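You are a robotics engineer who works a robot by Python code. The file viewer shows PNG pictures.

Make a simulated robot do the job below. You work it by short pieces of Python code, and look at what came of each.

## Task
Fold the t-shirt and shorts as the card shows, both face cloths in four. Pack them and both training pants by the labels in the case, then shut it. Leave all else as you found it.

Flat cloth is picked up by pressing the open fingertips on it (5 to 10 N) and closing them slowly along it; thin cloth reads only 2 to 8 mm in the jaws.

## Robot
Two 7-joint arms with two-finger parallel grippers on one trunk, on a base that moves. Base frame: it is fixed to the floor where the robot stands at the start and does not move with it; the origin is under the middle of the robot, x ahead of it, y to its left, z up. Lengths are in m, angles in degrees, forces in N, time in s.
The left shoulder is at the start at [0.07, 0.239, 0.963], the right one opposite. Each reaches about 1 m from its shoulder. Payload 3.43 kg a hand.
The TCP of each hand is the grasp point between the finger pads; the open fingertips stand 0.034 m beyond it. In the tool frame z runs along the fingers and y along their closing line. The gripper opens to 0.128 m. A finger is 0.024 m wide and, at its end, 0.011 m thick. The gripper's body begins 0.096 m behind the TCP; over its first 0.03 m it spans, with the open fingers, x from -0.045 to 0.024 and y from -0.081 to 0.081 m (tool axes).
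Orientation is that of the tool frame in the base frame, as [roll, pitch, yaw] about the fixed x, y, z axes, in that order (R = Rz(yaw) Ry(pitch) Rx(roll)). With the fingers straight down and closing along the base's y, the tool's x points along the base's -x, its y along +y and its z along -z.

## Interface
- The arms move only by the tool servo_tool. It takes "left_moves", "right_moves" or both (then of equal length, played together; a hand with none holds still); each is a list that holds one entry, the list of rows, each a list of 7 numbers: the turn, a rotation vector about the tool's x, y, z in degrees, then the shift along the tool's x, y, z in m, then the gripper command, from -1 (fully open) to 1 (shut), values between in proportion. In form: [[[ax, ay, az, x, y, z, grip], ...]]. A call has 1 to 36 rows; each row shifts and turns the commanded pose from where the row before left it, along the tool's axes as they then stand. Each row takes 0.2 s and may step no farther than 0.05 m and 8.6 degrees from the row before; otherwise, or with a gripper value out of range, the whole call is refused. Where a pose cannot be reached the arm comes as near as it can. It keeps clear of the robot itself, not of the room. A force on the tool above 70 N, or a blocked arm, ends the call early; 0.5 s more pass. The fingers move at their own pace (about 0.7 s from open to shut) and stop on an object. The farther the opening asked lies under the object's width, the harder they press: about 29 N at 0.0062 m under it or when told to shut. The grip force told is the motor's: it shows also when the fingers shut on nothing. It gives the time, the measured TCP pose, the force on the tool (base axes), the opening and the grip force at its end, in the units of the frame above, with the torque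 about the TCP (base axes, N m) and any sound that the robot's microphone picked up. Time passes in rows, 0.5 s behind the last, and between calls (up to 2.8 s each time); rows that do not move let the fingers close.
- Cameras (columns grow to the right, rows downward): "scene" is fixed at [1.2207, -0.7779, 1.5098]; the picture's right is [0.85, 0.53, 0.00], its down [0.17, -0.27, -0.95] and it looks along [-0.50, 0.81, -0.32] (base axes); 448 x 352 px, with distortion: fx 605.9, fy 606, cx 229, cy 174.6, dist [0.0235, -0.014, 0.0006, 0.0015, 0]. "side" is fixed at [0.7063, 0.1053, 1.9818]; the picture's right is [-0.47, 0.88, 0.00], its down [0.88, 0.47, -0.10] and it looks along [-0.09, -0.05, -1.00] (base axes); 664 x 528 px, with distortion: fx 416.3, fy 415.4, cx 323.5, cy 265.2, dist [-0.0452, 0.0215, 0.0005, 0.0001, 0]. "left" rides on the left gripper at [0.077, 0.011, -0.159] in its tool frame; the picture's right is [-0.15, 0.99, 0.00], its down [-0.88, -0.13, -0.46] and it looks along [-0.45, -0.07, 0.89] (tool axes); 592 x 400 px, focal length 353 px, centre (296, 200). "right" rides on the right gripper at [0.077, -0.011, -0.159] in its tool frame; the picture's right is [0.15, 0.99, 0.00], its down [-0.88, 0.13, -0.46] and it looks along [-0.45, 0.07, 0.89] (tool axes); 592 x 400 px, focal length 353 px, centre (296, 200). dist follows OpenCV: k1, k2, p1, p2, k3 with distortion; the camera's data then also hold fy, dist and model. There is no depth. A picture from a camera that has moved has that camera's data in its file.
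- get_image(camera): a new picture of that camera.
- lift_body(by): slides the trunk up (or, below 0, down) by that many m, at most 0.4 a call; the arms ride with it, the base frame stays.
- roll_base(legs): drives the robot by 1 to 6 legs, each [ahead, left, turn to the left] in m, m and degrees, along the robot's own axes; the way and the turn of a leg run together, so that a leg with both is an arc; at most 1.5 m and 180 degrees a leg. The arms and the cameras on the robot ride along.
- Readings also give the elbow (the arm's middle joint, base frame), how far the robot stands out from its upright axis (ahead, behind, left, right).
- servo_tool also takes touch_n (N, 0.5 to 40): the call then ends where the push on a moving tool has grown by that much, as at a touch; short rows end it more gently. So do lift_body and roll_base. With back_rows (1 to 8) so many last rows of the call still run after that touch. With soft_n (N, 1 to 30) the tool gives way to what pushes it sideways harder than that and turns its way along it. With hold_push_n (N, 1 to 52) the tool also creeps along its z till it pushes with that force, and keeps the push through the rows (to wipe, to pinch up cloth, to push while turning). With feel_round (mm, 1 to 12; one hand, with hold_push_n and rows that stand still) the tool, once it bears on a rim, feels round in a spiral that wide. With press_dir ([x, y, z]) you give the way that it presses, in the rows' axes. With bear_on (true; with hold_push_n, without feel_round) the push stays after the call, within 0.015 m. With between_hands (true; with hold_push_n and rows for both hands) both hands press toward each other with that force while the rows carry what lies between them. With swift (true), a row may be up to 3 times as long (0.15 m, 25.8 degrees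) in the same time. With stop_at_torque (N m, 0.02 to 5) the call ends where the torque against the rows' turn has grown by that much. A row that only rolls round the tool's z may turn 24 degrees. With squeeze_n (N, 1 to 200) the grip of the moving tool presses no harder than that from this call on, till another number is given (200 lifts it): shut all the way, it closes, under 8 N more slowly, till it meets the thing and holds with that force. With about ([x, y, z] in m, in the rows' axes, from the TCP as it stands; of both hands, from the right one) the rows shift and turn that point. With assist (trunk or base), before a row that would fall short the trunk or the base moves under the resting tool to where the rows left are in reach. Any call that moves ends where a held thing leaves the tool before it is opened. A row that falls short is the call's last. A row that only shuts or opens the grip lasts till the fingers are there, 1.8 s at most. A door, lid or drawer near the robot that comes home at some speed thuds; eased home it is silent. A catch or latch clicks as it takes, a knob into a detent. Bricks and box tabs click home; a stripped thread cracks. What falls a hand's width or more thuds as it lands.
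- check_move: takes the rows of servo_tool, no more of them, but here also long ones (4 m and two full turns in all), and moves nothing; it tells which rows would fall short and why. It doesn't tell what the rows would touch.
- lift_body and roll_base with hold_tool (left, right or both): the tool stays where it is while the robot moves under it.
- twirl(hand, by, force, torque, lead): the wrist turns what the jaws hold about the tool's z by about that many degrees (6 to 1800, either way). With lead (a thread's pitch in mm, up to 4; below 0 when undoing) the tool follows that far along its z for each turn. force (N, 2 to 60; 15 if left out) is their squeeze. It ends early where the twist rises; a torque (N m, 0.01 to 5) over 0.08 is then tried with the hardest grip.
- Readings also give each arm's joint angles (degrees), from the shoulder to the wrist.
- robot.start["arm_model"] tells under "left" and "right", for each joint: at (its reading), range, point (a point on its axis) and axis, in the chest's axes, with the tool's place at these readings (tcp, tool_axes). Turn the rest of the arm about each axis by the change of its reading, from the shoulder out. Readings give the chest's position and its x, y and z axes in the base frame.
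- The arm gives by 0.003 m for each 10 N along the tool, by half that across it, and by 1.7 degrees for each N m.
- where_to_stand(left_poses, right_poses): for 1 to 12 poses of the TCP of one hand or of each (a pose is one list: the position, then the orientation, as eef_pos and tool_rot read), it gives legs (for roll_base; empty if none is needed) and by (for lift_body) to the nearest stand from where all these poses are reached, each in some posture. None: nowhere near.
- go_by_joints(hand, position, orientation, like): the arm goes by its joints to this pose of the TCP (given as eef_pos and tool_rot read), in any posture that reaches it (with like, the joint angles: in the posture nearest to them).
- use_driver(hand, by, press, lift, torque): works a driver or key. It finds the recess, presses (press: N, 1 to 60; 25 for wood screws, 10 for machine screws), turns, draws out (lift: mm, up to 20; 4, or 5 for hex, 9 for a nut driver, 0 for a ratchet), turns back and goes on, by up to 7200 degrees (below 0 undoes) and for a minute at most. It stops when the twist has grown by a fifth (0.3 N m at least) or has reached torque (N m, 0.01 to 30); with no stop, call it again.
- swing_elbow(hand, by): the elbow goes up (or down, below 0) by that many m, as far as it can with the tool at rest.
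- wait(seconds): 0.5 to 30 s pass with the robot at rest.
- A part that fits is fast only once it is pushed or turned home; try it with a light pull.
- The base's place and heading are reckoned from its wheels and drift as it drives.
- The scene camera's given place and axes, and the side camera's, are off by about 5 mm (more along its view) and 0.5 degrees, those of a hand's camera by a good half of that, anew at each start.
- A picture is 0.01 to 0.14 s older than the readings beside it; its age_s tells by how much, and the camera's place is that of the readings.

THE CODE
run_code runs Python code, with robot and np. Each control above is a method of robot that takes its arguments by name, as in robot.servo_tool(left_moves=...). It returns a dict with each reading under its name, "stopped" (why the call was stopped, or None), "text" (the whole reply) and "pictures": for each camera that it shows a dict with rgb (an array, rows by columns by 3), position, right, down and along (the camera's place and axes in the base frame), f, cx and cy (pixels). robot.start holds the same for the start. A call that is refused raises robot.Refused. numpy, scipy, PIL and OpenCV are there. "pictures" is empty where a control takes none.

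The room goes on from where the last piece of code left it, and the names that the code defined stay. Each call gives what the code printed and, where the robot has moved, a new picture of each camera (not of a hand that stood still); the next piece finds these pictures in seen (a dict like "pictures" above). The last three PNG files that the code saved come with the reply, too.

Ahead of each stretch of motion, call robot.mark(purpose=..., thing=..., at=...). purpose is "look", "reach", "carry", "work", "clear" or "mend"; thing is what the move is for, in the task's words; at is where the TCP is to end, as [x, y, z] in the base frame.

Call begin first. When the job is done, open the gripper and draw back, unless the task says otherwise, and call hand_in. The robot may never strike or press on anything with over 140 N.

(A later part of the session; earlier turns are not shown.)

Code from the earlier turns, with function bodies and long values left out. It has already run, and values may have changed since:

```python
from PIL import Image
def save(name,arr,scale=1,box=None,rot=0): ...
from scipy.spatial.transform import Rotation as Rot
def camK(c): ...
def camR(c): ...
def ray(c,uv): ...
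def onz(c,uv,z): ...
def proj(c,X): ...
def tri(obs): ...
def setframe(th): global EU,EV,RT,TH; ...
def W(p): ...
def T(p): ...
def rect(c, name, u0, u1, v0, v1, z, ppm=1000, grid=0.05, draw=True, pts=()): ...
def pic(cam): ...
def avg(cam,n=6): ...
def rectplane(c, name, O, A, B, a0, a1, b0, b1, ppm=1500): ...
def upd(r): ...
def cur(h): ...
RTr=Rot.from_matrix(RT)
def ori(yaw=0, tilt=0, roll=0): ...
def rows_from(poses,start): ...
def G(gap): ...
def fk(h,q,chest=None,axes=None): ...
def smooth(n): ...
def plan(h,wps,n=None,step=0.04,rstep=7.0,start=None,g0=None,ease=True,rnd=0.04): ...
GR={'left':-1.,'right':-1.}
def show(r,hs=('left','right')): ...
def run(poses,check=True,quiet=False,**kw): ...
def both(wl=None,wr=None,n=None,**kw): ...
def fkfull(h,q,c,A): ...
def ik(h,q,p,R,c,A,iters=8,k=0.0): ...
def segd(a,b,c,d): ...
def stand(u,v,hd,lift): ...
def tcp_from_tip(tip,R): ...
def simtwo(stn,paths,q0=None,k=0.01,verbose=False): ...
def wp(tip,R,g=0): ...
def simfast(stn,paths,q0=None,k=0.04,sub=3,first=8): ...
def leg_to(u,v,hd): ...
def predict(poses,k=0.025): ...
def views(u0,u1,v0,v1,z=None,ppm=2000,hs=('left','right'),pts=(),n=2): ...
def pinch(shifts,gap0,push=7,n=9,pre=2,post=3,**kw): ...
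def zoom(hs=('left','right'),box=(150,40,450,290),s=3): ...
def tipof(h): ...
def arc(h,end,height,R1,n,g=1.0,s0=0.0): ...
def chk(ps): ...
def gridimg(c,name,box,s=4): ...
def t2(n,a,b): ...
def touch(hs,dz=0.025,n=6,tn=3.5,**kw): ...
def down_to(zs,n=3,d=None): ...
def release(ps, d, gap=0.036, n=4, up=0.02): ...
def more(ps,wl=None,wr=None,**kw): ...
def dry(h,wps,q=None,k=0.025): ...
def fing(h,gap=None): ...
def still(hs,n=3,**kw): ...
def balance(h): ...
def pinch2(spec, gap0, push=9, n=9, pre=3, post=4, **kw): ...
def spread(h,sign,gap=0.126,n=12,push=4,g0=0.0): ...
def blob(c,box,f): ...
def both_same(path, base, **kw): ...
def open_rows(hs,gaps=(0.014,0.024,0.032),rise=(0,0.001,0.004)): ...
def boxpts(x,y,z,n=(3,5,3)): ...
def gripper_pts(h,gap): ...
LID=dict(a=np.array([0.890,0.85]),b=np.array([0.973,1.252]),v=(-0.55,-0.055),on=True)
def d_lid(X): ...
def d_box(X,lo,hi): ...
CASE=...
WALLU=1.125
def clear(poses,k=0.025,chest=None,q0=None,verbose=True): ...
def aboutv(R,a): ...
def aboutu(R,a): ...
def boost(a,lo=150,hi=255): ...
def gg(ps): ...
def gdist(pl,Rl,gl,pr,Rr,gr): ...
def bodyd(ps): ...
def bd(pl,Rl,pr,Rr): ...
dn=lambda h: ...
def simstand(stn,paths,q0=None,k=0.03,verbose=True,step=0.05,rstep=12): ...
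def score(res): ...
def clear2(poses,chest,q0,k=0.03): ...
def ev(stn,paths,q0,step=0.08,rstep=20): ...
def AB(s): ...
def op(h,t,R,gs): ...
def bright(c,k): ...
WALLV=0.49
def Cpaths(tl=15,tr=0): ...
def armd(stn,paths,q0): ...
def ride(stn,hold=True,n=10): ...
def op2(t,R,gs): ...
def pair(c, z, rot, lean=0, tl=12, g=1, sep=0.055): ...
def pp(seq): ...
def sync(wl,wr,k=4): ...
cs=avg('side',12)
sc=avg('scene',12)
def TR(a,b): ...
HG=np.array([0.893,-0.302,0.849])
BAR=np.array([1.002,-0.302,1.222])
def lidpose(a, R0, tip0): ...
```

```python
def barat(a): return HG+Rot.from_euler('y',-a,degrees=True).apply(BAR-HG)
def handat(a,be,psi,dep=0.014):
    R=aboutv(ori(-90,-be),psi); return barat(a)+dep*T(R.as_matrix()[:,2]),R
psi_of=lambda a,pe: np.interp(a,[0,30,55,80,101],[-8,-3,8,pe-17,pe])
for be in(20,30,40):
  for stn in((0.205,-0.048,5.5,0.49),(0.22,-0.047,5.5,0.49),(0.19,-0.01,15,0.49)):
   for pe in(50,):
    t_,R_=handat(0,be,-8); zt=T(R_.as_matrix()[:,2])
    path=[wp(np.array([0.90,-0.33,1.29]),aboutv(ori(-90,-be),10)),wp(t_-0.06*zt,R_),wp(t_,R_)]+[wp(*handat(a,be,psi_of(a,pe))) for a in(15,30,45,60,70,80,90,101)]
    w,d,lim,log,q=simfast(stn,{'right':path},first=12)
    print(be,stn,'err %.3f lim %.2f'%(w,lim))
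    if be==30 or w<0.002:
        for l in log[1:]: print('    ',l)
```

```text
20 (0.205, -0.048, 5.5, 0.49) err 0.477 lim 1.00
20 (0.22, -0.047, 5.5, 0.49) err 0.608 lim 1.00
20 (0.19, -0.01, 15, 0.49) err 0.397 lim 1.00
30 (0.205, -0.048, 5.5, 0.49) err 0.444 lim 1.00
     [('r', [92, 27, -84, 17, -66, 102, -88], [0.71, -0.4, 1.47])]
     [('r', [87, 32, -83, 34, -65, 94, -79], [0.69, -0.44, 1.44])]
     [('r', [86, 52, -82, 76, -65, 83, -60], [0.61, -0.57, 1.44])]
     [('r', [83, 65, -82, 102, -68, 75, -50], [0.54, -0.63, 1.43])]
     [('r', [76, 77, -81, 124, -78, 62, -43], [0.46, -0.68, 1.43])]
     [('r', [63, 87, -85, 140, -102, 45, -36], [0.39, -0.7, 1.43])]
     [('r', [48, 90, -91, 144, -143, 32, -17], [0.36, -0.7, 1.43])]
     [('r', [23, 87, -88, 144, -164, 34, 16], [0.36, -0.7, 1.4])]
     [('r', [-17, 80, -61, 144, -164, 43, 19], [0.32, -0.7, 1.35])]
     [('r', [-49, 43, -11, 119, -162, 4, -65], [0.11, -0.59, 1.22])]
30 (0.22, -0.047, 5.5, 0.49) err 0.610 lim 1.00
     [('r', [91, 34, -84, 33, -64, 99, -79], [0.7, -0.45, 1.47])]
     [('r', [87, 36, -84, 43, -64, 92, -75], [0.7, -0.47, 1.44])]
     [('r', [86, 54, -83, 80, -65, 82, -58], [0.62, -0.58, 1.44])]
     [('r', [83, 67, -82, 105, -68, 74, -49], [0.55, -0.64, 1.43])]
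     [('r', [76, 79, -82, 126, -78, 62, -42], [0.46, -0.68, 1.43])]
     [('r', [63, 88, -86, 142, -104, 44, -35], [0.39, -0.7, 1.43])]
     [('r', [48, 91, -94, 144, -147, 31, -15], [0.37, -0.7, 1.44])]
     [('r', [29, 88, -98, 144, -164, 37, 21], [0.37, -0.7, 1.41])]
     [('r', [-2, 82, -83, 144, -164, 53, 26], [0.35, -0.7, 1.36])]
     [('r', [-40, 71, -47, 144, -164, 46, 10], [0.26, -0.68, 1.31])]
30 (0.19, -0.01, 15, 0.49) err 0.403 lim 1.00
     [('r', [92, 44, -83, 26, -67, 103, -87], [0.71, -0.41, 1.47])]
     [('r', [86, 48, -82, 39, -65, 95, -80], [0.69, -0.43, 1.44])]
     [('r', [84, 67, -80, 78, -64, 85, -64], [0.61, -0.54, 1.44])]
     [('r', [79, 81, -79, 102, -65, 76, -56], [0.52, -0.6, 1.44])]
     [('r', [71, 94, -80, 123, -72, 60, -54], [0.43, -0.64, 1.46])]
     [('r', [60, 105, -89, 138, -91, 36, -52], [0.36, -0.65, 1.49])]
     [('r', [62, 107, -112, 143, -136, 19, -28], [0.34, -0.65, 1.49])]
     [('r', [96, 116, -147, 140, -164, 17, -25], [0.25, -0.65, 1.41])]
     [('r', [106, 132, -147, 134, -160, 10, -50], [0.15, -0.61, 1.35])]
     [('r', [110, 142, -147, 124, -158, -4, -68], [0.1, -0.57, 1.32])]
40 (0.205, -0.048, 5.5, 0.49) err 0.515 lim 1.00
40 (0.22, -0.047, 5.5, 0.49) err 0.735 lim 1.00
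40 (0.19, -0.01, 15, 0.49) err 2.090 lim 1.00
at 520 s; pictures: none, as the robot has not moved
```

```python
def psi_of(a,pe=47): return float(np.interp(a,[0,25,50,101],[-8,-4,pe-48,pe]))
for be in(0,15):
  for s1,s2,am in(((0.215,-0.047,5.5,0.46),(0.0,-0.068,5.5,0.46),40),((0.215,-0.047,5.5,0.46),(-0.03,-0.071,5.5,0.46),45),((0.215,-0.047,5.5,0.42),(-0.03,-0.071,5.5,0.42),45)):
    t_,R_=handat(0,be,-8); zt=T(R_.as_matrix()[:,2])
    path=[wp(np.array([0.90,-0.31,1.29]),aboutv(ori(-90,-be),10)),wp(t_-0.06*zt,R_),wp(t_,R_)]+[wp(*handat(a,be,psi_of(a))) for a in(15,30,am)]
    w,d,lim,log,q=simfast(s1,{'right':path},first=12)
    path2=[wp(*handat(a,be,psi_of(a))) for a in(am,55,70,80,90,101)]
    w2,d,lim2,log2,q=simfast(s2,{'right':path2},q0=q,first=12)
    print(be,s1,s2,'err %.3f %.3f lim %.2f %.2f'%(w,w2,lim,lim2))
    for l in log[1:3]+log[-1:]+log2: print('    ',l)
```

```text
0 (0.215, -0.047, 5.5, 0.46) (0.0, -0.068, 5.5, 0.46) err 0.000 0.274 lim 0.90 1.00
     [('r', [101, 23, -97, 36, -79, 104, -71], [0.72, -0.38, 1.49])]
     [('r', [97, 27, -98, 44, -79, 98, -67], [0.72, -0.4, 1.46])]
     [('r', [100, 58, -97, 121, -82, 90, -22], [0.59, -0.6, 1.46])]
     [('r', [97, 37, -96, 73, -83, 91, -49], [0.47, -0.5, 1.46])]
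     [('r', [94, 48, -98, 101, -92, 82, -32], [0.43, -0.57, 1.44])]
     [('r', [85, 56, -101, 124, -119, 75, -11], [0.39, -0.61, 1.39])]
     [('r', [72, 58, -102, 132, -144, 76, 0], [0.36, -0.62, 1.34])]
     [('r', [55, 57, -101, 132, -164, 77, 7], [0.33, -0.62, 1.27])]
     [('r', [44, 54, -105, 129, -164, 81, 16], [0.31, -0.61, 1.22])]
0 (0.215, -0.047, 5.5, 0.46) (-0.03, -0.071, 5.5, 0.46) err 0.000 0.245 lim 0.90 1.00
     [('r', [101, 23, -97, 36, -79, 104, -71], [0.72, -0.38, 1.49])]
     [('r', [97, 27, -98, 44, -79, 98, -67], [0.72, -0.4, 1.46])]
     [('r', [99, 60, -97, 127, -85, 88, -18], [0.58, -0.61, 1.46])]
     [('r', [95, 37, -96, 74, -84, 90, -48], [0.44, -0.5, 1.45])]
     [('r', [93, 46, -97, 94, -91, 83, -36], [0.41, -0.55, 1.44])]
     [('r', [85, 54, -100, 119, -117, 74, -14], [0.37, -0.6, 1.39])]
     [('r', [73, 56, -101, 127, -141, 74, -2], [0.34, -0.62, 1.34])]
     [('r', [57, 56, -100, 128, -164, 74, 6], [0.31, -0.62, 1.27])]
     [('r', [46, 53, -103, 125, -164, 77, 15], [0.29, -0.6, 1.22])]
0 (0.215, -0.047, 5.5, 0.42) (-0.03, -0.071, 5.5, 0.42) err 0.000 0.217 lim 0.93 1.00
     [('r', [103, 20, -97, 31, -79, 107, -74], [0.72, -0.36, 1.47])]
     [('r', [100, 26, -97, 42, -79, 102, -68], [0.71, -0.4, 1.45])]
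     [('r', [104, 60, -96, 126, -80, 91, -19], [0.57, -0.61, 1.44])]
     [('r', [99, 37, -96, 73, -82, 92, -49], [0.44, -0.5, 1.44])]
     [('r', [97, 46, -97, 94, -88, 85, -36], [0.41, -0.55, 1.42])]
     [('r', [90, 55, -100, 120, -113, 76, -15], [0.37, -0.61, 1.38])]
     [('r', [79, 57, -101, 130, -136, 76, -3], [0.34, -0.62, 1.33])]
     [('r', [63, 57, -101, 133, -162, 77, 6], [0.32, -0.62, 1.26])]
     [('r', [49, 55, -103, 130, -164, 79, 13], [0.29, -0.61, 1.2])]
15 (0.215, -0.047, 5.5, 0.46) (0.0, -0.068, 5.5, 0.46) err 0.000 0.127 lim 0.89 1.00
     [('r', [98, 28, -90, 33, -73, 102, -75], [0.71, -0.41, 1.48])]
     [('r', [93, 31, -90, 43, -72, 96, -70], [0.71, -0.44, 1.45])]
     [('r', [92, 66, -88, 119, -77, 81, -32], [0.54, -0.64, 1.43])]
     [('r', [91, 43, -87, 72, -77, 87, -55], [0.45, -0.53, 1.43])]
     [('r', [86, 55, -89, 100, -85, 75, -41], [0.39, -0.61, 1.41])]
     [('r', [75, 65, -91, 123, -113, 61, -25], [0.33, -0.65, 1.37])]
     [('r', [61, 68, -89, 130, -140, 55, -13], [0.3, -0.67, 1.33])]
     [('r', [38, 66, -81, 130, -164, 52, -5], [0.26, -0.67, 1.27])]
     [('r', [-13, 45, -27, 122, -164, 44, -38], [0.08, -0.59, 1.11])]
15 (0.215, -0.047, 5.5, 0.46) (-0.03, -0.071, 5.5, 0.46) err 0.000 0.108 lim 0.89 1.00
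     [('r', [98, 28, -90, 33, -73, 102, -75], [0.71, -0.41, 1.48])]
     [('r', [93, 31, -90, 43, -72, 96, -70], [0.71, -0.44, 1.45])]
     [('r', [91, 69, -89, 125, -80, 79, -29], [0.52, -0.65, 1.43])]
     [('r', [89, 43, -87, 73, -78, 85, -54], [0.42, -0.54, 1.42])]
     [('r', [86, 52, -88, 93, -85, 76, -45], [0.38, -0.59, 1.4])]
     [('r', [76, 62, -90, 117, -110, 60, -28], [0.32, -0.64, 1.37])]
     [('r', [62, 65, -89, 125, -136, 54, -16], [0.28, -0.66, 1.33])]
     [('r', [43, 65, -83, 126, -164, 51, -6], [0.24, -0.66, 1.27])]
     [('r', [-5, 47, -34, 119, -164, 44, -33], [0.09, -0.6, 1.12])]
15 (0.215, -0.047, 5.5, 0.42) (-0.03, -0.071, 5.5, 0.42) err 0.000 0.131 lim 0.92 1.00
     [('r', [101, 25, -90, 28, -73, 106, -77], [0.71, -0.4, 1.46])]
     [('r', [97, 30, -90, 41, -72, 100, -70], [0.71, -0.43, 1.43])]
     [('r', [96, 69, -88, 125, -75, 83, -28], [0.53, -0.65, 1.4])]
     [('r', [93, 43, -87, 73, -76, 88, -54], [0.42, -0.54, 1.4])]
     [('r', [90, 52, -88, 93, -82, 79, -44], [0.38, -0.59, 1.39])]
     [('r', [81, 63, -90, 119, -106, 63, -28], [0.32, -0.65, 1.35])]
     [('r', [68, 67, -90, 128, -131, 57, -17], [0.28, -0.66, 1.31])]
     [('r', [50, 67, -86, 130, -160, 53, -6], [0.25, -0.67, 1.26])]
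     [('r', [5, 56, -47, 125, -164, 49, -19], [0.14, -0.64, 1.13])]
at 520 s; pictures: none, as the robot has not moved
```

```python
def handL(a,be,psi,dep=0.014):
    R=aboutv(ori(-90,be),psi); return barat(a)+dep*T(R.as_matrix()[:,2]),R
out=[]
for be in(0,15,30):
  for pe in(50,93):
    pf=(lambda a: psi_of(a,pe)) if pe<60 else (lambda a: a-8)
    for stn in((0.15,-0.03,-45,0.42),(0.13,-0.03,-60,0.42),(0.13,0.02,-60,0.42),(0.13,0.05,-75,0.42),(0.13,0.02,-60,0.48)):
        t_,R_=handL(0,be,-8); zt=T(R_.as_matrix()[:,2])
        path=[wp(np.array([0.85,-0.27,1.27]),aboutv(ori(-90,be),10)),wp(t_-0.06*zt,R_),wp(t_,R_)]+[wp(*handL(a,be,pf(a))) for a in(15,30,45,60,70,80,90,101)]
        w,d,lim,log,q=simfast(stn,{'left':path},first=12)
        print(be,pe,stn,'err %.3f lim %.2f'%(w,lim),log[1][0][1],log[7][0][1],log[-1][0][1:])
```

```text
0 50 (0.15, -0.03, -45, 0.42) err 0.036 lim 0.97 [102, 23, -91, 19, 96, -106, -48] [91, 23, -103, 126, 73, -97, 58] ([70, -6, -130, 106, 51, -112, 83], [0.59, -0.24, 1.22])
0 50 (0.13, -0.03, -60, 0.42) err 0.002 lim 1.00 [104, 40, -92, 15, 91, -109, -54] [86, 43, -99, 136, 71, -103, 63] ([69, 10, -128, 115, 51, -115, 91], [0.61, -0.28, 1.21])
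0 50 (0.13, 0.02, -60, 0.42) err 0.026 lim 0.98 [103, 38, -91, 19, 92, -107, -48] [87, 39, -99, 128, 72, -101, 59] ([70, 8, -125, 107, 51, -113, 84], [0.6, -0.24, 1.22])
0 50 (0.13, 0.05, -75, 0.42) err 0.002 lim 1.00 [106, 52, -88, 14, 83, -110, -53] [81, 56, -92, 134, 71, -105, 62] ([67, 22, -121, 112, 51, -115, 90], [0.61, -0.27, 1.21])
0 50 (0.13, 0.02, -60, 0.48) err 0.018 lim 0.98 [98, 40, -90, 22, 93, -103, -47] [79, 39, -98, 125, 63, -101, 58] ([60, 9, -121, 99, 40, -113, 77], [0.59, -0.21, 1.22])
0 93 (0.15, -0.03, -45, 0.42) err 0.193 lim 1.00 [102, 23, -91, 19, 96, -106, -48] [96, -6, -129, 122, 69, -115, 88] ([56, -23, -147, 72, 58, -115, 88], [0.45, -0.26, 1.15])
0 93 (0.13, -0.03, -60, 0.42) err 0.201 lim 1.00 [104, 40, -92, 15, 91, -109, -54] [97, 8, -135, 132, 72, -115, 99] ([62, -18, -147, 83, 75, -115, 103], [0.41, -0.34, 1.17])
0 93 (0.13, 0.02, -60, 0.42) err 0.173 lim 1.00 [103, 38, -91, 19, 92, -107, -48] [96, 8, -132, 124, 70, -115, 90] ([62, -18, -147, 75, 69, -115, 93], [0.41, -0.29, 1.17])
0 93 (0.13, 0.05, -75, 0.42) err 0.136 lim 1.00 [106, 52, -88, 14, 83, -110, -53] [97, 22, -136, 130, 73, -115, 97] ([64, -7, -147, 80, 77, -115, 101], [0.4, -0.33, 1.17])
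0 93 (0.13, 0.02, -60, 0.48) err 0.129 lim 1.00 [98, 40, -90, 22, 93, -103, -47] [89, 8, -134, 119, 64, -115, 90] ([51, -15, -147, 59, 54, -115, 83], [0.41, -0.24, 1.16])
15 50 (0.15, -0.03, -45, 0.42) err 0.015 lim 1.00 [100, 32, -83, 28, 100, -99, -45] [84, 30, -97, 136, 55, -97, 58] ([66, 0, -131, 115, 29, -115, 79], [0.62, -0.2, 1.19])
15 50 (0.13, -0.03, -60, 0.42) err 0.022 lim 1.00 [101, 58, -82, 45, 98, -100, -39] [77, 50, -92, 144, 53, -102, 60] ([69, 10, -136, 122, 35, -115, 96], [0.61, -0.28, 1.21])
15 50 (0.13, 0.02, -60, 0.42) err 0.016 lim 1.00 [101, 50, -82, 35, 97, -100, -42] [80, 46, -93, 138, 55, -100, 58] ([66, 13, -127, 116, 31, -115, 83], [0.62, -0.21, 1.19])
15 50 (0.13, 0.05, -75, 0.42) err 0.023 lim 1.00 [101, 72, -77, 46, 92, -103, -37] [72, 62, -84, 144, 54, -103, 61] ([66, 23, -128, 120, 36, -115, 93], [0.61, -0.27, 1.2])
15 50 (0.13, 0.02, -60, 0.48) err 0.012 lim 1.00 [95, 53, -82, 40, 99, -94, -40] [70, 45, -92, 135, 45, -98, 56] ([50, 18, -114, 107, 12, -115, 66], [0.62, -0.14, 1.17])
15 93 (0.15, -0.03, -45, 0.42) err 0.240 lim 1.00 [100, 32, -83, 28, 100, -99, -45] [97, -6, -135, 133, 54, -115, 92] ([57, -23, -147, 84, 47, -115, 88], [0.46, -0.26, 1.15])
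15 93 (0.13, -0.03, -60, 0.42) err 0.269 lim 1.00 [101, 58, -82, 45, 98, -100, -39] [98, 5, -144, 141, 58, -115, 107] ([61, -19, -147, 92, 66, -115, 106], [0.4, -0.34, 1.17])
15 93 (0.13, 0.02, -60, 0.42) err 0.225 lim 1.00 [101, 50, -82, 35, 97, -100, -42] [97, 8, -138, 134, 56, -115, 95] ([62, -18, -147, 86, 58, -115, 96], [0.41, -0.29, 1.17])
15 93 (0.13, 0.05, -75, 0.42) err 0.195 lim 1.00 [101, 72, -77, 46, 92, -103, -37] [98, 19, -144, 139, 59, -115, 105] ([63, -8, -147, 89, 67, -115, 104], [0.4, -0.33, 1.17])
15 93 (0.13, 0.02, -60, 0.48) err 0.172 lim 1.00 [95, 53, -82, 40, 99, -94, -40] [89, 8, -140, 128, 49, -115, 95] ([51, -12, -147, 71, 41, -115, 84], [0.43, -0.24, 1.16])
30 50 (0.15, -0.03, -45, 0.42) err 0.000 lim 1.00 [93, 47, -75, 51, 106, -87, -38] [71, 38, -90, 144, 36, -95, 51] ([44, 18, -112, 120, -16, -113, 45], [0.64, -0.03, 1.08])
30 50 (0.13, -0.03, -60, 0.42) err 0.107 lim 1.00 [94, 70, -75, 59, 107, -88, -37] [63, 59, -83, 144, 32, -96, 53] ([30, 33, -98, 126, -26, -115, 41], [0.64, -0.03, 1.05])
30 50 (0.13, 0.02, -60, 0.42) err 0.020 lim 1.00 [94, 64, -75, 54, 105, -87, -36] [67, 53, -85, 144, 35, -95, 53] ([41, 28, -104, 121, -16, -115, 48], [0.65, -0.05, 1.08])
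30 50 (0.13, 0.05, -75, 0.42) err 0.088 lim 1.00 [93, 84, -73, 60, 105, -88, -35] [59, 70, -79, 144, 33, -95, 58] ([30, 38, -91, 125, -19, -115, 48], [0.65, -0.07, 1.07])
30 50 (0.13, 0.02, -60, 0.48) err 0.000 lim 0.96 [88, 66, -76, 56, 107, -81, -38] [56, 53, -84, 141, 25, -91, 50] ([30, 28, -96, 112, -24, -105, 44], [0.62, -0.0, 1.1])
30 93 (0.15, -0.03, -45, 0.42) err 0.311 lim 1.00 [93, 47, -75, 51, 106, -87, -38] [83, 8, -130, 142, 19, -115, 71] ([58, -23, -147, 96, 31, -115, 85], [0.46, -0.26, 1.16])
30 93 (0.13, -0.03, -60, 0.42) err 0.177 lim 1.00 [94, 70, -75, 59, 107, -88, -37] [48, 37, -98, 144, -22, -115, 24] ([-3, 19, -65, 98, -86, -95, 9], [0.47, 0.09, 0.97])
30 93 (0.13, 0.02, -60, 0.42) err 0.289 lim 1.00 [94, 64, -75, 54, 105, -87, -36] [75, 26, -121, 144, 12, -115, 61] ([62, -17, -147, 96, 45, -115, 96], [0.42, -0.29, 1.17])
30 93 (0.13, 0.05, -75, 0.42) err 0.274 lim 1.00 [93, 84, -73, 60, 105, -88, -35] [57, 43, -103, 144, -4, -115, 46] ([-3, 19, -55, 96, -82, -100, 9], [0.49, 0.08, 0.97])
30 93 (0.13, 0.02, -60, 0.48) err 0.079 lim 1.00 [88, 66, -76, 56, 107, -81, -38] [38, 35, -87, 135, -27, -115, 19] ([7, 14, -72, 80, -78, -99, 19], [0.47, 0.07, 1.02])
at 520 s; pictures: none, as the robot has not moved
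```

```python
def setlid(a):
    b=HG+Rot.from_euler('y',-a,degrees=True).apply(np.array([0.973,-0.302,1.252])-HG); LID['b']=b[[0,2]]
def psi2(a,pe): return float(np.interp(a,[0,20,52,101],[-8,-6,pe-46,pe]))
def trial(stn,be,pe,verbose=False):
    c,A=stand(*stn); t_,R_=handL(0,be,-8); zt=T(R_.as_matrix()[:,2])
    q=np.array([92,55,-78,50,103,-90,-38.]); lim=0; err=0; cl_={}; j4=[]
    for i,a in enumerate([0,0,0,10,20,30,40,50,58,66,74,82,90,96,101]):
        t,R=handL(a,be,psi2(a,pe))
        if i<2: t=t-0.06*zt
        p=W(tcp_from_tip(t,R))
        for _ in range(2): q,e,er,pts=ik('left',q,p,R,c,A,iters=10,k=0.025)
        if i==0: continue
        err=max(err,e+er/200); lim=max(lim,abs(q[5])/115,abs(q[4])/164,abs(q[2])/147,(q[3]-73)/71,(62-q[1])/85); j4.append(q[3])
        setlid(a); s=np.linspace(0,1,8)[:,None]; z=R.as_matrix()[:,2]
        for nm,X,rad in(('wrist',p-0.17*z+s*(pts[5]-p+0.17*z),0.05),('fore',pts[3]+s*(pts[5]-pts[3]),0.05),('elb',pts[3][None],0.065)):
            Xt=X@RT; cl_['lid']=min(cl_.get('lid',9),d_lid(Xt).min()-rad); cl_['wall']=min(cl_.get('wall',9),(WALLU-Xt[:,0]).min()-rad,(WALLV-Xt[:,1]).min()-rad)
            Xc=(X-c)@A; cl_['chest']=min(cl_.get('chest',9),d_box(Xc,np.array([-0.1,-0.17,-0.25]),np.array([0.125,0.17,0.08])).min()-rad if True else 9)
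        if verbose: print(a,np.round(q).astype(int),np.round(T(pts[3]),2),np.round(T(pts[5]),2))
    setlid(0); return err,lim,min(j4),{k:round(float(v),3) for k,v in cl_.items()}
print(CASE[0])
res=[]
for be in(10,20,28):
  for pe in(40,45):
    for hd in(-35,-45,-55):
      for u,v in((0.13,-0.03),(0.15,-0.03),(0.17,-0.03),(0.13,0.02),(0.15,0.02),(0.17,0.02)):
        e,l,j,c_=trial((u,v,hd,0.48),be,pe); res.append((l+e*10+(0.2 if j<25 else 0),be,pe,(u,v,hd),round(e,4),round(l,3),round(j),c_))
res.sort(key=lambda x:x[0])
for x in res[:14]: print(x[1:])
print([x[1:] for x in res if x[1]==10][:3])
```

```text
([0.488, -0.549, 0.7], [0.496, -0.055, 0.845])
(28, 40, (0.15, -0.03, -35), np.float64(0.0), np.float64(0.83), 30, {'lid': 0.092, 'wall': 0.034, 'chest': 0.126})
(28, 40, (0.17, 0.02, -35), np.float64(0.0), np.float64(0.831), 27, {'lid': 0.092, 'wall': 0.034, 'chest': 0.137})
(28, 40, (0.13, 0.02, -45), np.float64(0.0), np.float64(0.831), 29, {'lid': 0.092, 'wall': 0.034, 'chest': 0.165})
(28, 40, (0.17, -0.03, -35), np.float64(0.0), np.float64(0.853), 42, {'lid': 0.092, 'wall': 0.034, 'chest': 0.112})
(28, 40, (0.15, 0.02, -45), np.float64(0.0), np.float64(0.853), 41, {'lid': 0.092, 'wall': 0.034, 'chest': 0.152})
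(28, 45, (0.15, -0.03, -35), np.float64(0.0), np.float64(0.86), 30, {'lid': 0.092, 'wall': 0.034, 'chest': 0.118})
(28, 45, (0.17, 0.02, -35), np.float64(0.0), np.float64(0.861), 27, {'lid': 0.092, 'wall': 0.034, 'chest': 0.129})
(28, 45, (0.13, 0.02, -45), np.float64(0.0), np.float64(0.863), 29, {'lid': 0.092, 'wall': 0.034, 'chest': 0.159})
(28, 40, (0.17, 0.02, -45), np.float64(0.0), np.float64(0.874), 50, {'lid': 0.092, 'wall': 0.034, 'chest': 0.14})
(28, 45, (0.17, -0.03, -35), np.float64(0.0), np.float64(0.884), 42, {'lid': 0.092, 'wall': 0.034, 'chest': 0.102})
(28, 40, (0.13, 0.02, -55), np.float64(0.0), np.float64(0.885), 48, {'lid': 0.092, 'wall': 0.034, 'chest': 0.153})
(28, 45, (0.15, 0.02, -45), np.float64(0.0), np.float64(0.885), 41, {'lid': 0.092, 'wall': 0.034, 'chest': 0.145})
(28, 40, (0.13, -0.03, -45), np.float64(0.0), np.float64(0.887), 42, {'lid': 0.092, 'wall': 0.034, 'chest': 0.133})
(28, 45, (0.13, -0.03, -45), np.float64(0.0), np.float64(0.899), 42, {'lid': 0.092, 'wall': 0.034, 'chest': 0.125})
[(10, 40, (0.15, 0.02, -55), np.float64(0.0), np.float64(0.945), 34, {'lid': 0.111, 'wall': 0.03, 'chest': 0.186}), (10, 40, (0.17, 0.02, -55), np.float64(0.0), np.float64(0.951), 44, {'lid': 0.111, 'wall': 0.03, 'chest': 0.175}), (10, 40, (0.17, -0.03, -45), np.float64(0.0), np.float64(0.956), 38, {'lid': 0.111, 'wall': 0.03, 'chest': 0.137})]
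at 520 s; pictures: none, as the robot has not moved
```

```python
setlid(0)
tr=tipof('right'); Rr=cur('right')[1]; tl=tipof('left'); Rl=cur('left')[1]
wr=[wp(tr+[-0.008,0,0.06],Rr,GR['right']),wp(np.array([0.76,-0.24,0.93]),ori(-180,-10),GR['right']),wp(np.array([0.56,-0.42,0.98]),ori(-175,0),GR['right'])]
wl=[wp(tl+[0,0.015,0.06],Rl,GR['left']),wp(np.array([0.645,-0.10,0.96]),ori(-72,20),G(0.03)),wp(np.array([0.66,0.02,1.0]),ori(-45,22),G(0.03))]
ps=both(wl=wl,wr=wr); gg(ps); predict(ps); clear(ps); print(chk(ps))
print([np.round(T(x[0]),3).tolist() for x in ps['right'][:4]])
```

```text
grippers apart 0.012 at row 3, end 0.319
left n 13 elbow min [0.53 0.23 1.17] max [0.59 0.42 1.24] wrist max [0.63 0.09 1.25] err 0.000 lim 0.70 q [ 92.  32. -88. 123.  79. -75.  42.]
right n 13 elbow min [ 0.36 -0.69  1.16] max [ 0.6  -0.46  1.23] wrist max [ 0.76 -0.17  1.25] err 0.000 lim 0.86 q [ 95.  80. -90. 134. -86.  93.  54.]
arms apart 0.14
left {'wallL': (0.001, 'elbow', 12), 'case': (0.022, 'hand', 0)} [ 92  32 -88 123  79 -75  42] elb [0.53 0.42 1.24]
right {'lid': (0.029, 'hand', 0), 'case': (0.038, 'hand', 0)} [ 95  80 -90 134 -86  93  54] elb [ 0.36 -0.69  1.23]
every row is in reach
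[[0.823, -0.175, 0.849], [0.818, -0.177, 0.874], [0.807, -0.187, 0.9], [0.787, -0.207, 0.925]]
at 520 s; pictures: scene, side
```

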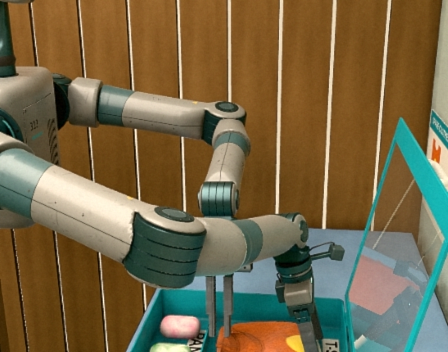

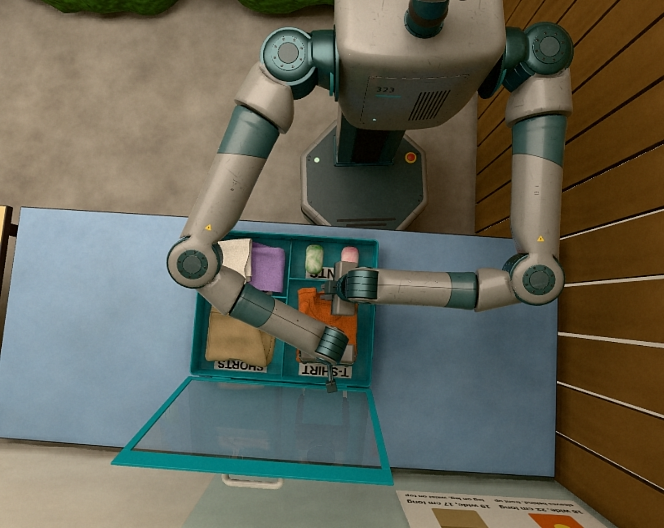

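```python
wr=[wp(tr+[-0.002,0,0.06],Rr,GR['right']),wp(np.array([0.78,-0.27,0.92]),ori(-180,-8),GR['right']),wp(np.array([0.57,-0.44,0.98]),ori(-175,0),GR['right'])]
wl=[wp(tl+[-0.008,0.025,0.06],Rl,GR['left']),wp(np.array([0.64,-0.10,0.95]),ori(-70,15),G(0.03)),wp(np.array([0.70,-0.03,1.0]),ori(-45,14),G(0.03))]
ps=both(wl=wl,wr=wr,n=15); gg(ps); predict(ps); res,_=clear(ps)
assert res['left']['wallL'][0]>0.06 and res['right']['lid'][0]>0.015
robot.mark(purpose='clear',thing='t-shirt',at=[float(x) for x in ps['right'][-1][0]])
r=run(ps)
cs=avg('side',8); rect(cs,'side_top.png',0.46,0.93,-0.58,-0.02,0.80,ppm=1800,grid=0.05)
cl=avg('left',4); cr=avg('right',4)
Image.fromarray(np.vstack([cl['rgb'],cr['rgb']])).resize((1184,1600),Image.LANCZOS).save('hands.png')
```

```text
grippers apart 0.028 at row 0, end 0.280
left n 15 elbow min [0.57 0.23 1.16] max [0.59 0.34 1.26] wrist max [0.65 0.02 1.26] err 0.000 lim 0.69 q [ 94.  20. -89. 107.  86. -79.  37.]
right n 15 elbow min [ 0.35 -0.7   1.16] max [ 0.6  -0.46  1.23] wrist max [ 0.76 -0.17  1.25] err 0.000 lim 0.81 q [ 94.  81. -89. 131. -87.  93.  50.]
arms apart 0.15
left {'wallL': (0.081, 'elbow', 14), 'case': (0.019, 'hand', 0)} [ 94  20 -89 107  86 -79  37] elb [0.57 0.34 1.26]
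right {'lid': (0.026, 'hand', 0), 'case': (0.036, 'hand', 0)} [ 94  81 -89 131 -87  93  50] elb [ 0.35 -0.7   1.23]
t 524.2 stopped None
left T [ 0.695  -0.0242  1.0327] rot [-180.0, 13.8, 159.6] F [ 0.1 -0.9 -0.6] gap 0.0296 gf 0.0 elb [0.57 0.34 1.28] q [98.2, 19.9, -94.4, 106.5, 88.6, -75.1, 37.1]
right T [ 0.571  -0.4399  1.0116] rot [179.8, 0.4, 29.5] F [ 0.2  0.  -0.1] gap 0.1066 gf 0.0 elb [ 0.35 -0.7   1.23] q [96.4, 81.2, -92.5, 130.8, -86.7, 92.7, 50.1]
  > left joints allow a turn about the tool's z of: [200.0, -130.0]
  > right joints allow a turn about the tool's z of: [120.0, -220.0]
at 524 s; pictures: scene, right, left, side, side_top.png, hands.png
```

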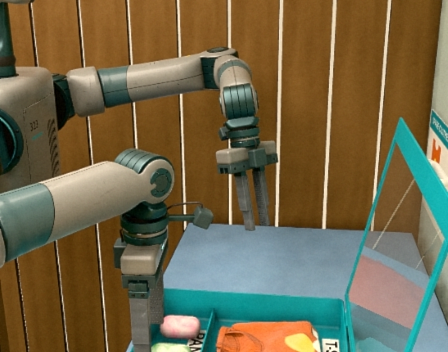

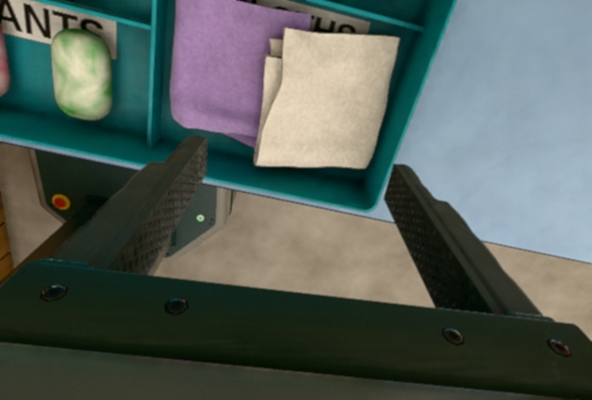

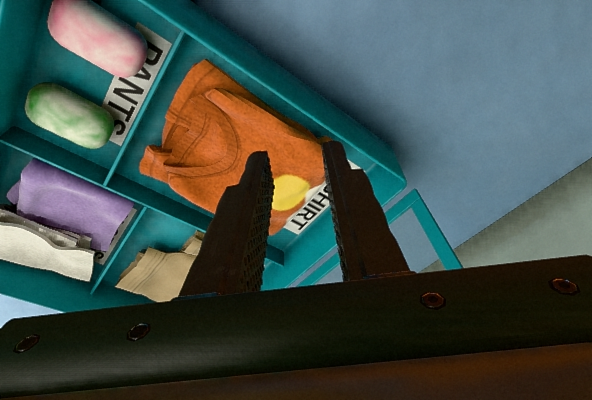

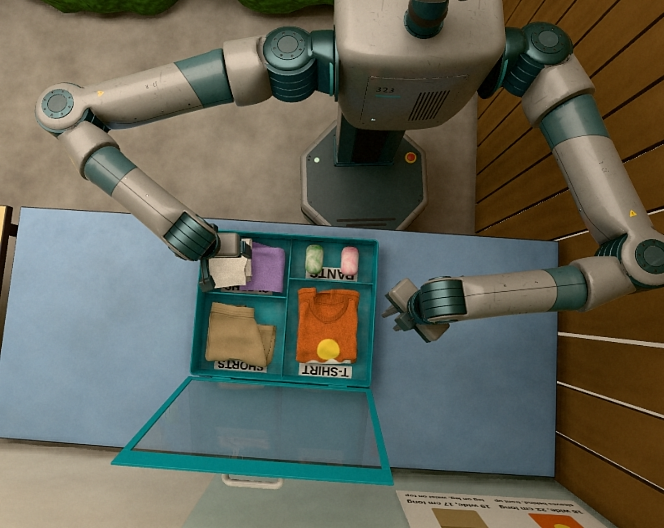

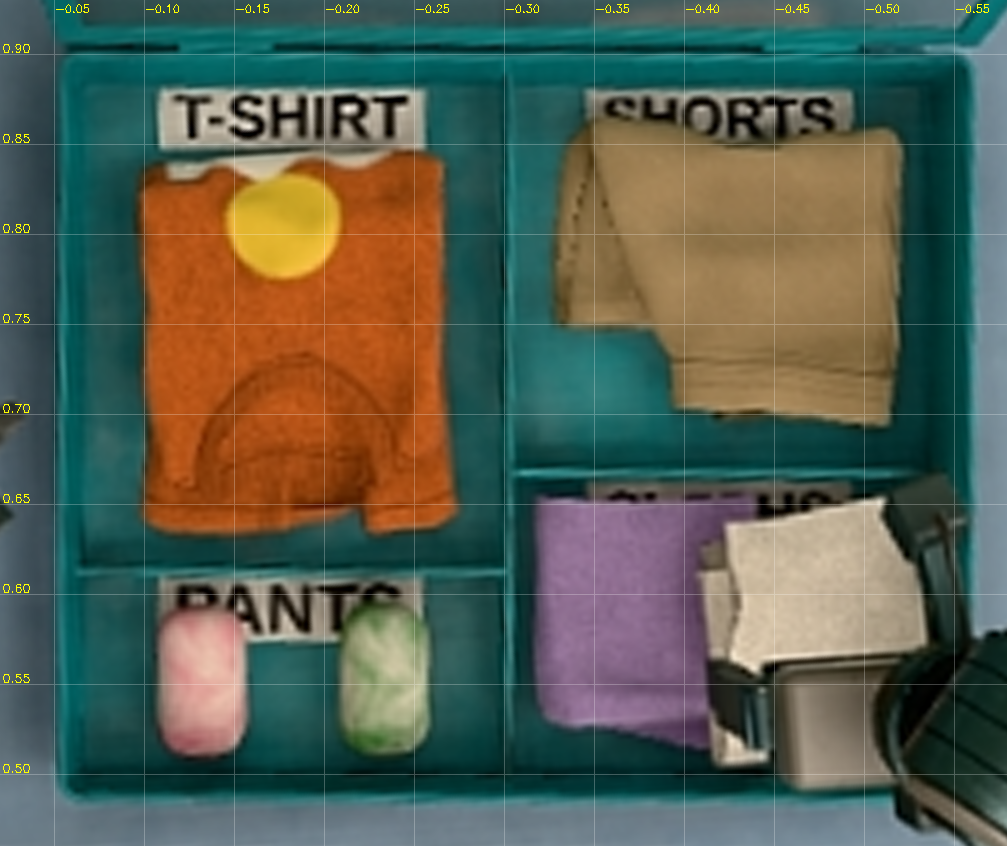

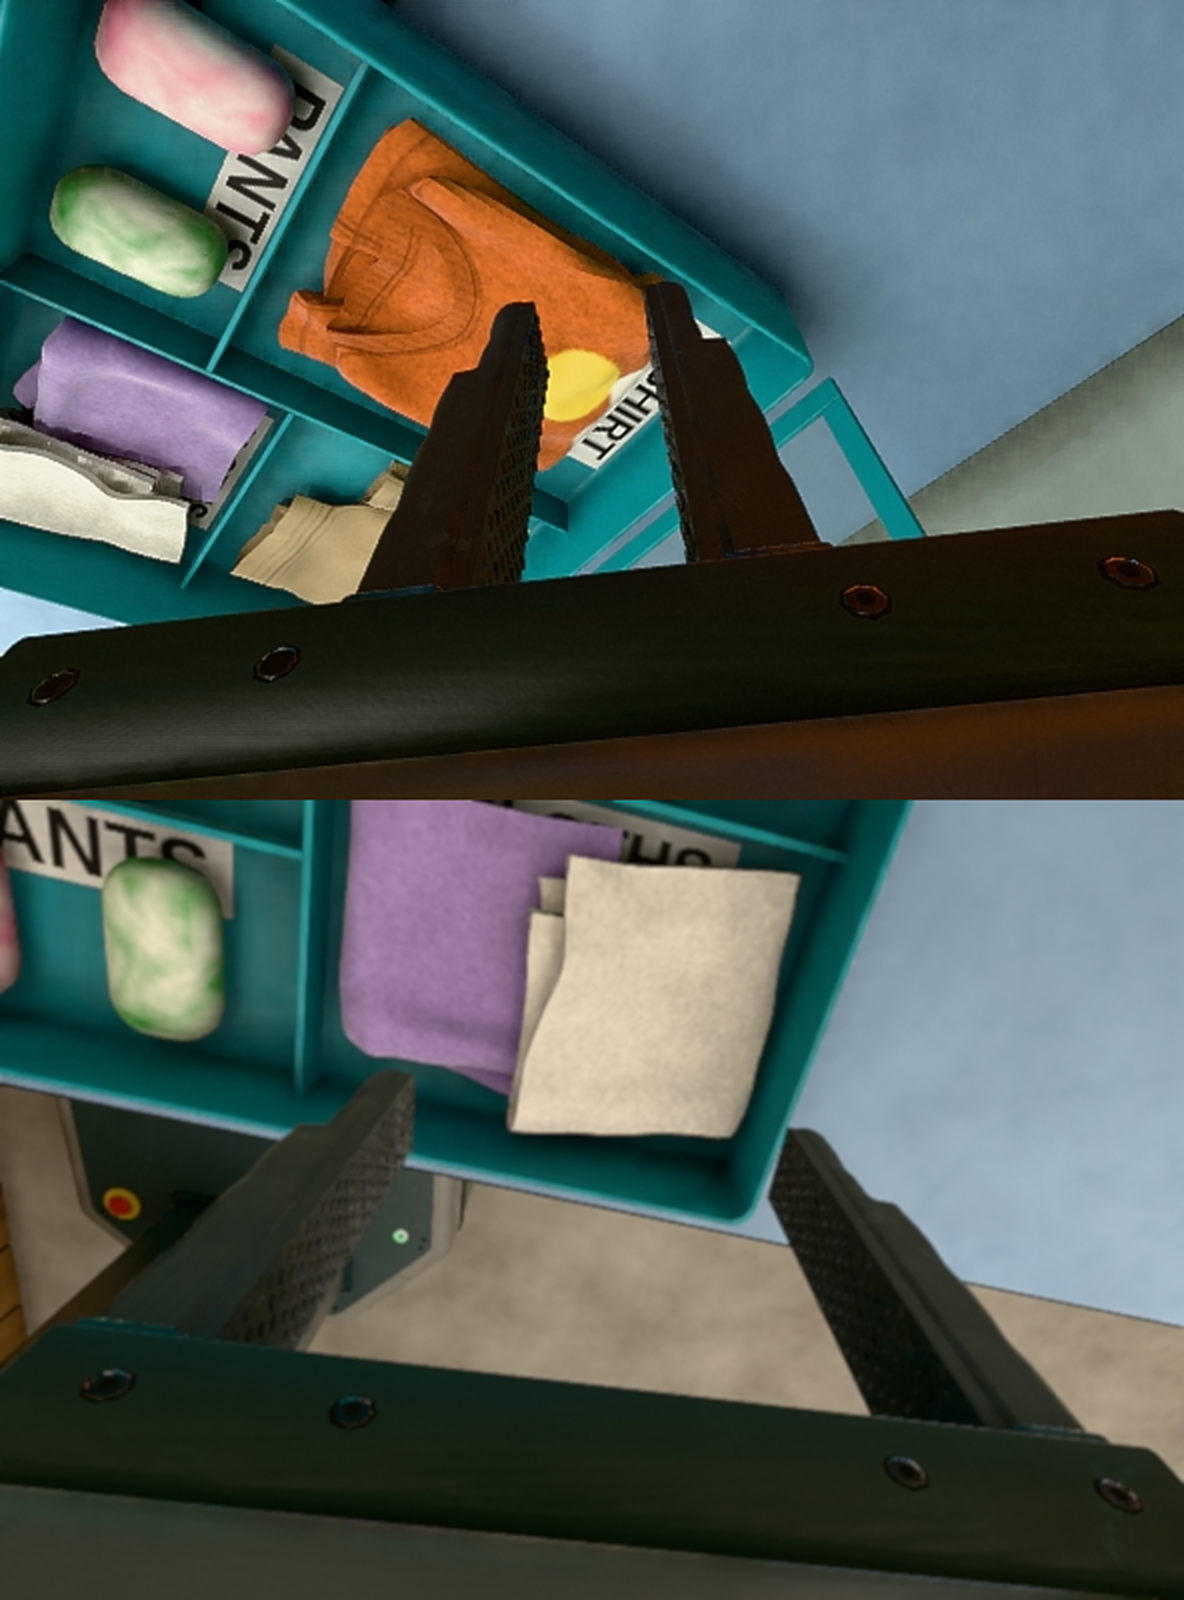

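```python
def side_px(u,v,z=0.80): return proj(cs,W([u,v,z]))[0]
def TR2(*obs):
    X,e=tri([(c,np.array(p,float)) for c,p in obs]); print(np.round(T(X),4),e); return T(X)
print('cream corners'); TR2((cr,(284,28)),(cs,side_px(0.640,-0.422)))
TR2((cr,(398.5,37)),(cl,(91,280)))
TR2((cr,(284,28)),(cl,(93,251)))
print('sun'); TR2((cl,(291,192)),(cs,side_px(0.805,-0.178)))
gridimg(cl,'g1.png',(350,140,470,270),s=8)
gridimg(cs,'g2.png',(330,365,390,405),s=16)
cm=proj(cl,np.array([W([0.893,-0.055,0.849]),W([0.892,-0.052,0.845]),W([0.973,-0.055,1.252]),W([0.91,-0.055,0.93])])); print(cm)
```

```text
cream corners
[ 0.6391 -0.4137  0.8432] [array([ 0.8, -3.3]), array([ 0.1, -0.9])]
[ 0.6531 -0.5213  0.7978] [array([ 0. , -0.1]), array([-0., -0.])]
[ 0.6346 -0.4132  0.8216] [array([-0.3,  1.6]), array([1. , 0.3])]
sun
[ 0.8079 -0.1762  0.8005] [array([-2.5, -0.3]), array([0.6, 1.1])]
[[409.4584 185.1673]
 [409.8941 181.0169]
 [825.394  905.2374]
 [442.882  242.3971]]
at 524 s; pictures: g1.png, g2.png
```

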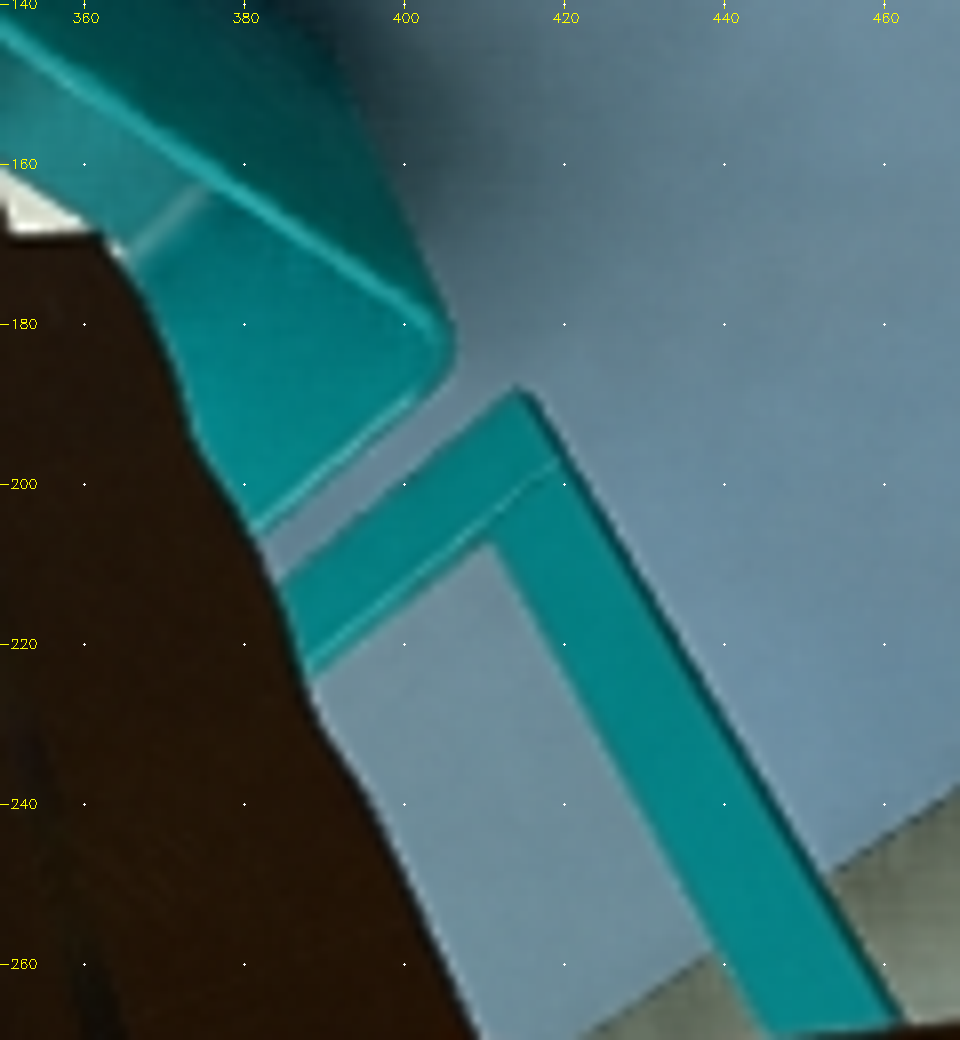

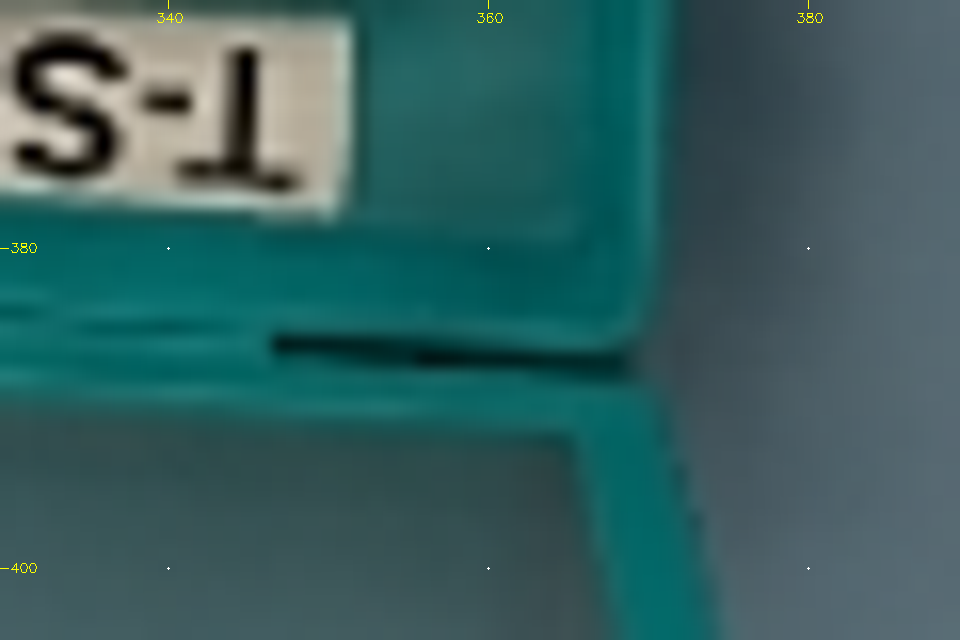

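```python
def onv(c,uv,v):
    o,d=ray(c,np.array(uv,float)); o=T(o); d=T(d); return o+d*(v-o[1])/d[1]
for px in((414.3,188),(415.8,188.8),(407.5,182.5),(462,268),(460,268)): print(px,np.round(onv(cl,px,-0.055),4),np.round(onv(cl,px,-0.052),4))
save('g1.png',bright(cs,1.5)['rgb'],3.5,box=(0,0,360,90))
for px in((140,16),(260,16),(90,2)): print([np.round(T(onz(cs,np.array(px,float),z)),2).tolist() for z in(0,0.5,1.0)])
st=robot.start['pictures']; print(list(st))
Image.fromarray(np.vstack([st['left']['rgb'],st['right']['rgb']])).save('g2.png'); save('g3.png',st['side']['rgb'],1.5)
```

```text
(414.3, 188) [ 0.9021 -0.055   0.8477] [ 0.8951 -0.052   0.8558]
(415.8, 188.8) [ 0.9051 -0.055   0.8471] [ 0.898  -0.052   0.8552]
(407.5, 182.5) [ 0.8911 -0.055   0.8454] [ 0.8843 -0.052   0.8536]
(462, 268) [ 0.9255 -0.055   0.9556] [ 0.9179 -0.052   0.9609]
(460, 268) [ 0.921  -0.055   0.9576] [ 0.9135 -0.052   0.9629]
[[-0.75, -1.24, 0.0], [-0.39, -0.98, 0.5], [-0.02, -0.72, 1.0]]
[[-0.78, -0.62, -0.0], [-0.41, -0.51, 0.5], [-0.04, -0.41, 1.0]]
[[-0.81, -1.52, 0.0], [-0.44, -1.18, 0.5], [-0.06, -0.85, 1.0]]
['scene', 'right', 'left', 'side']
at 524 s; pictures: g1.png, g2.png, g3.png
```

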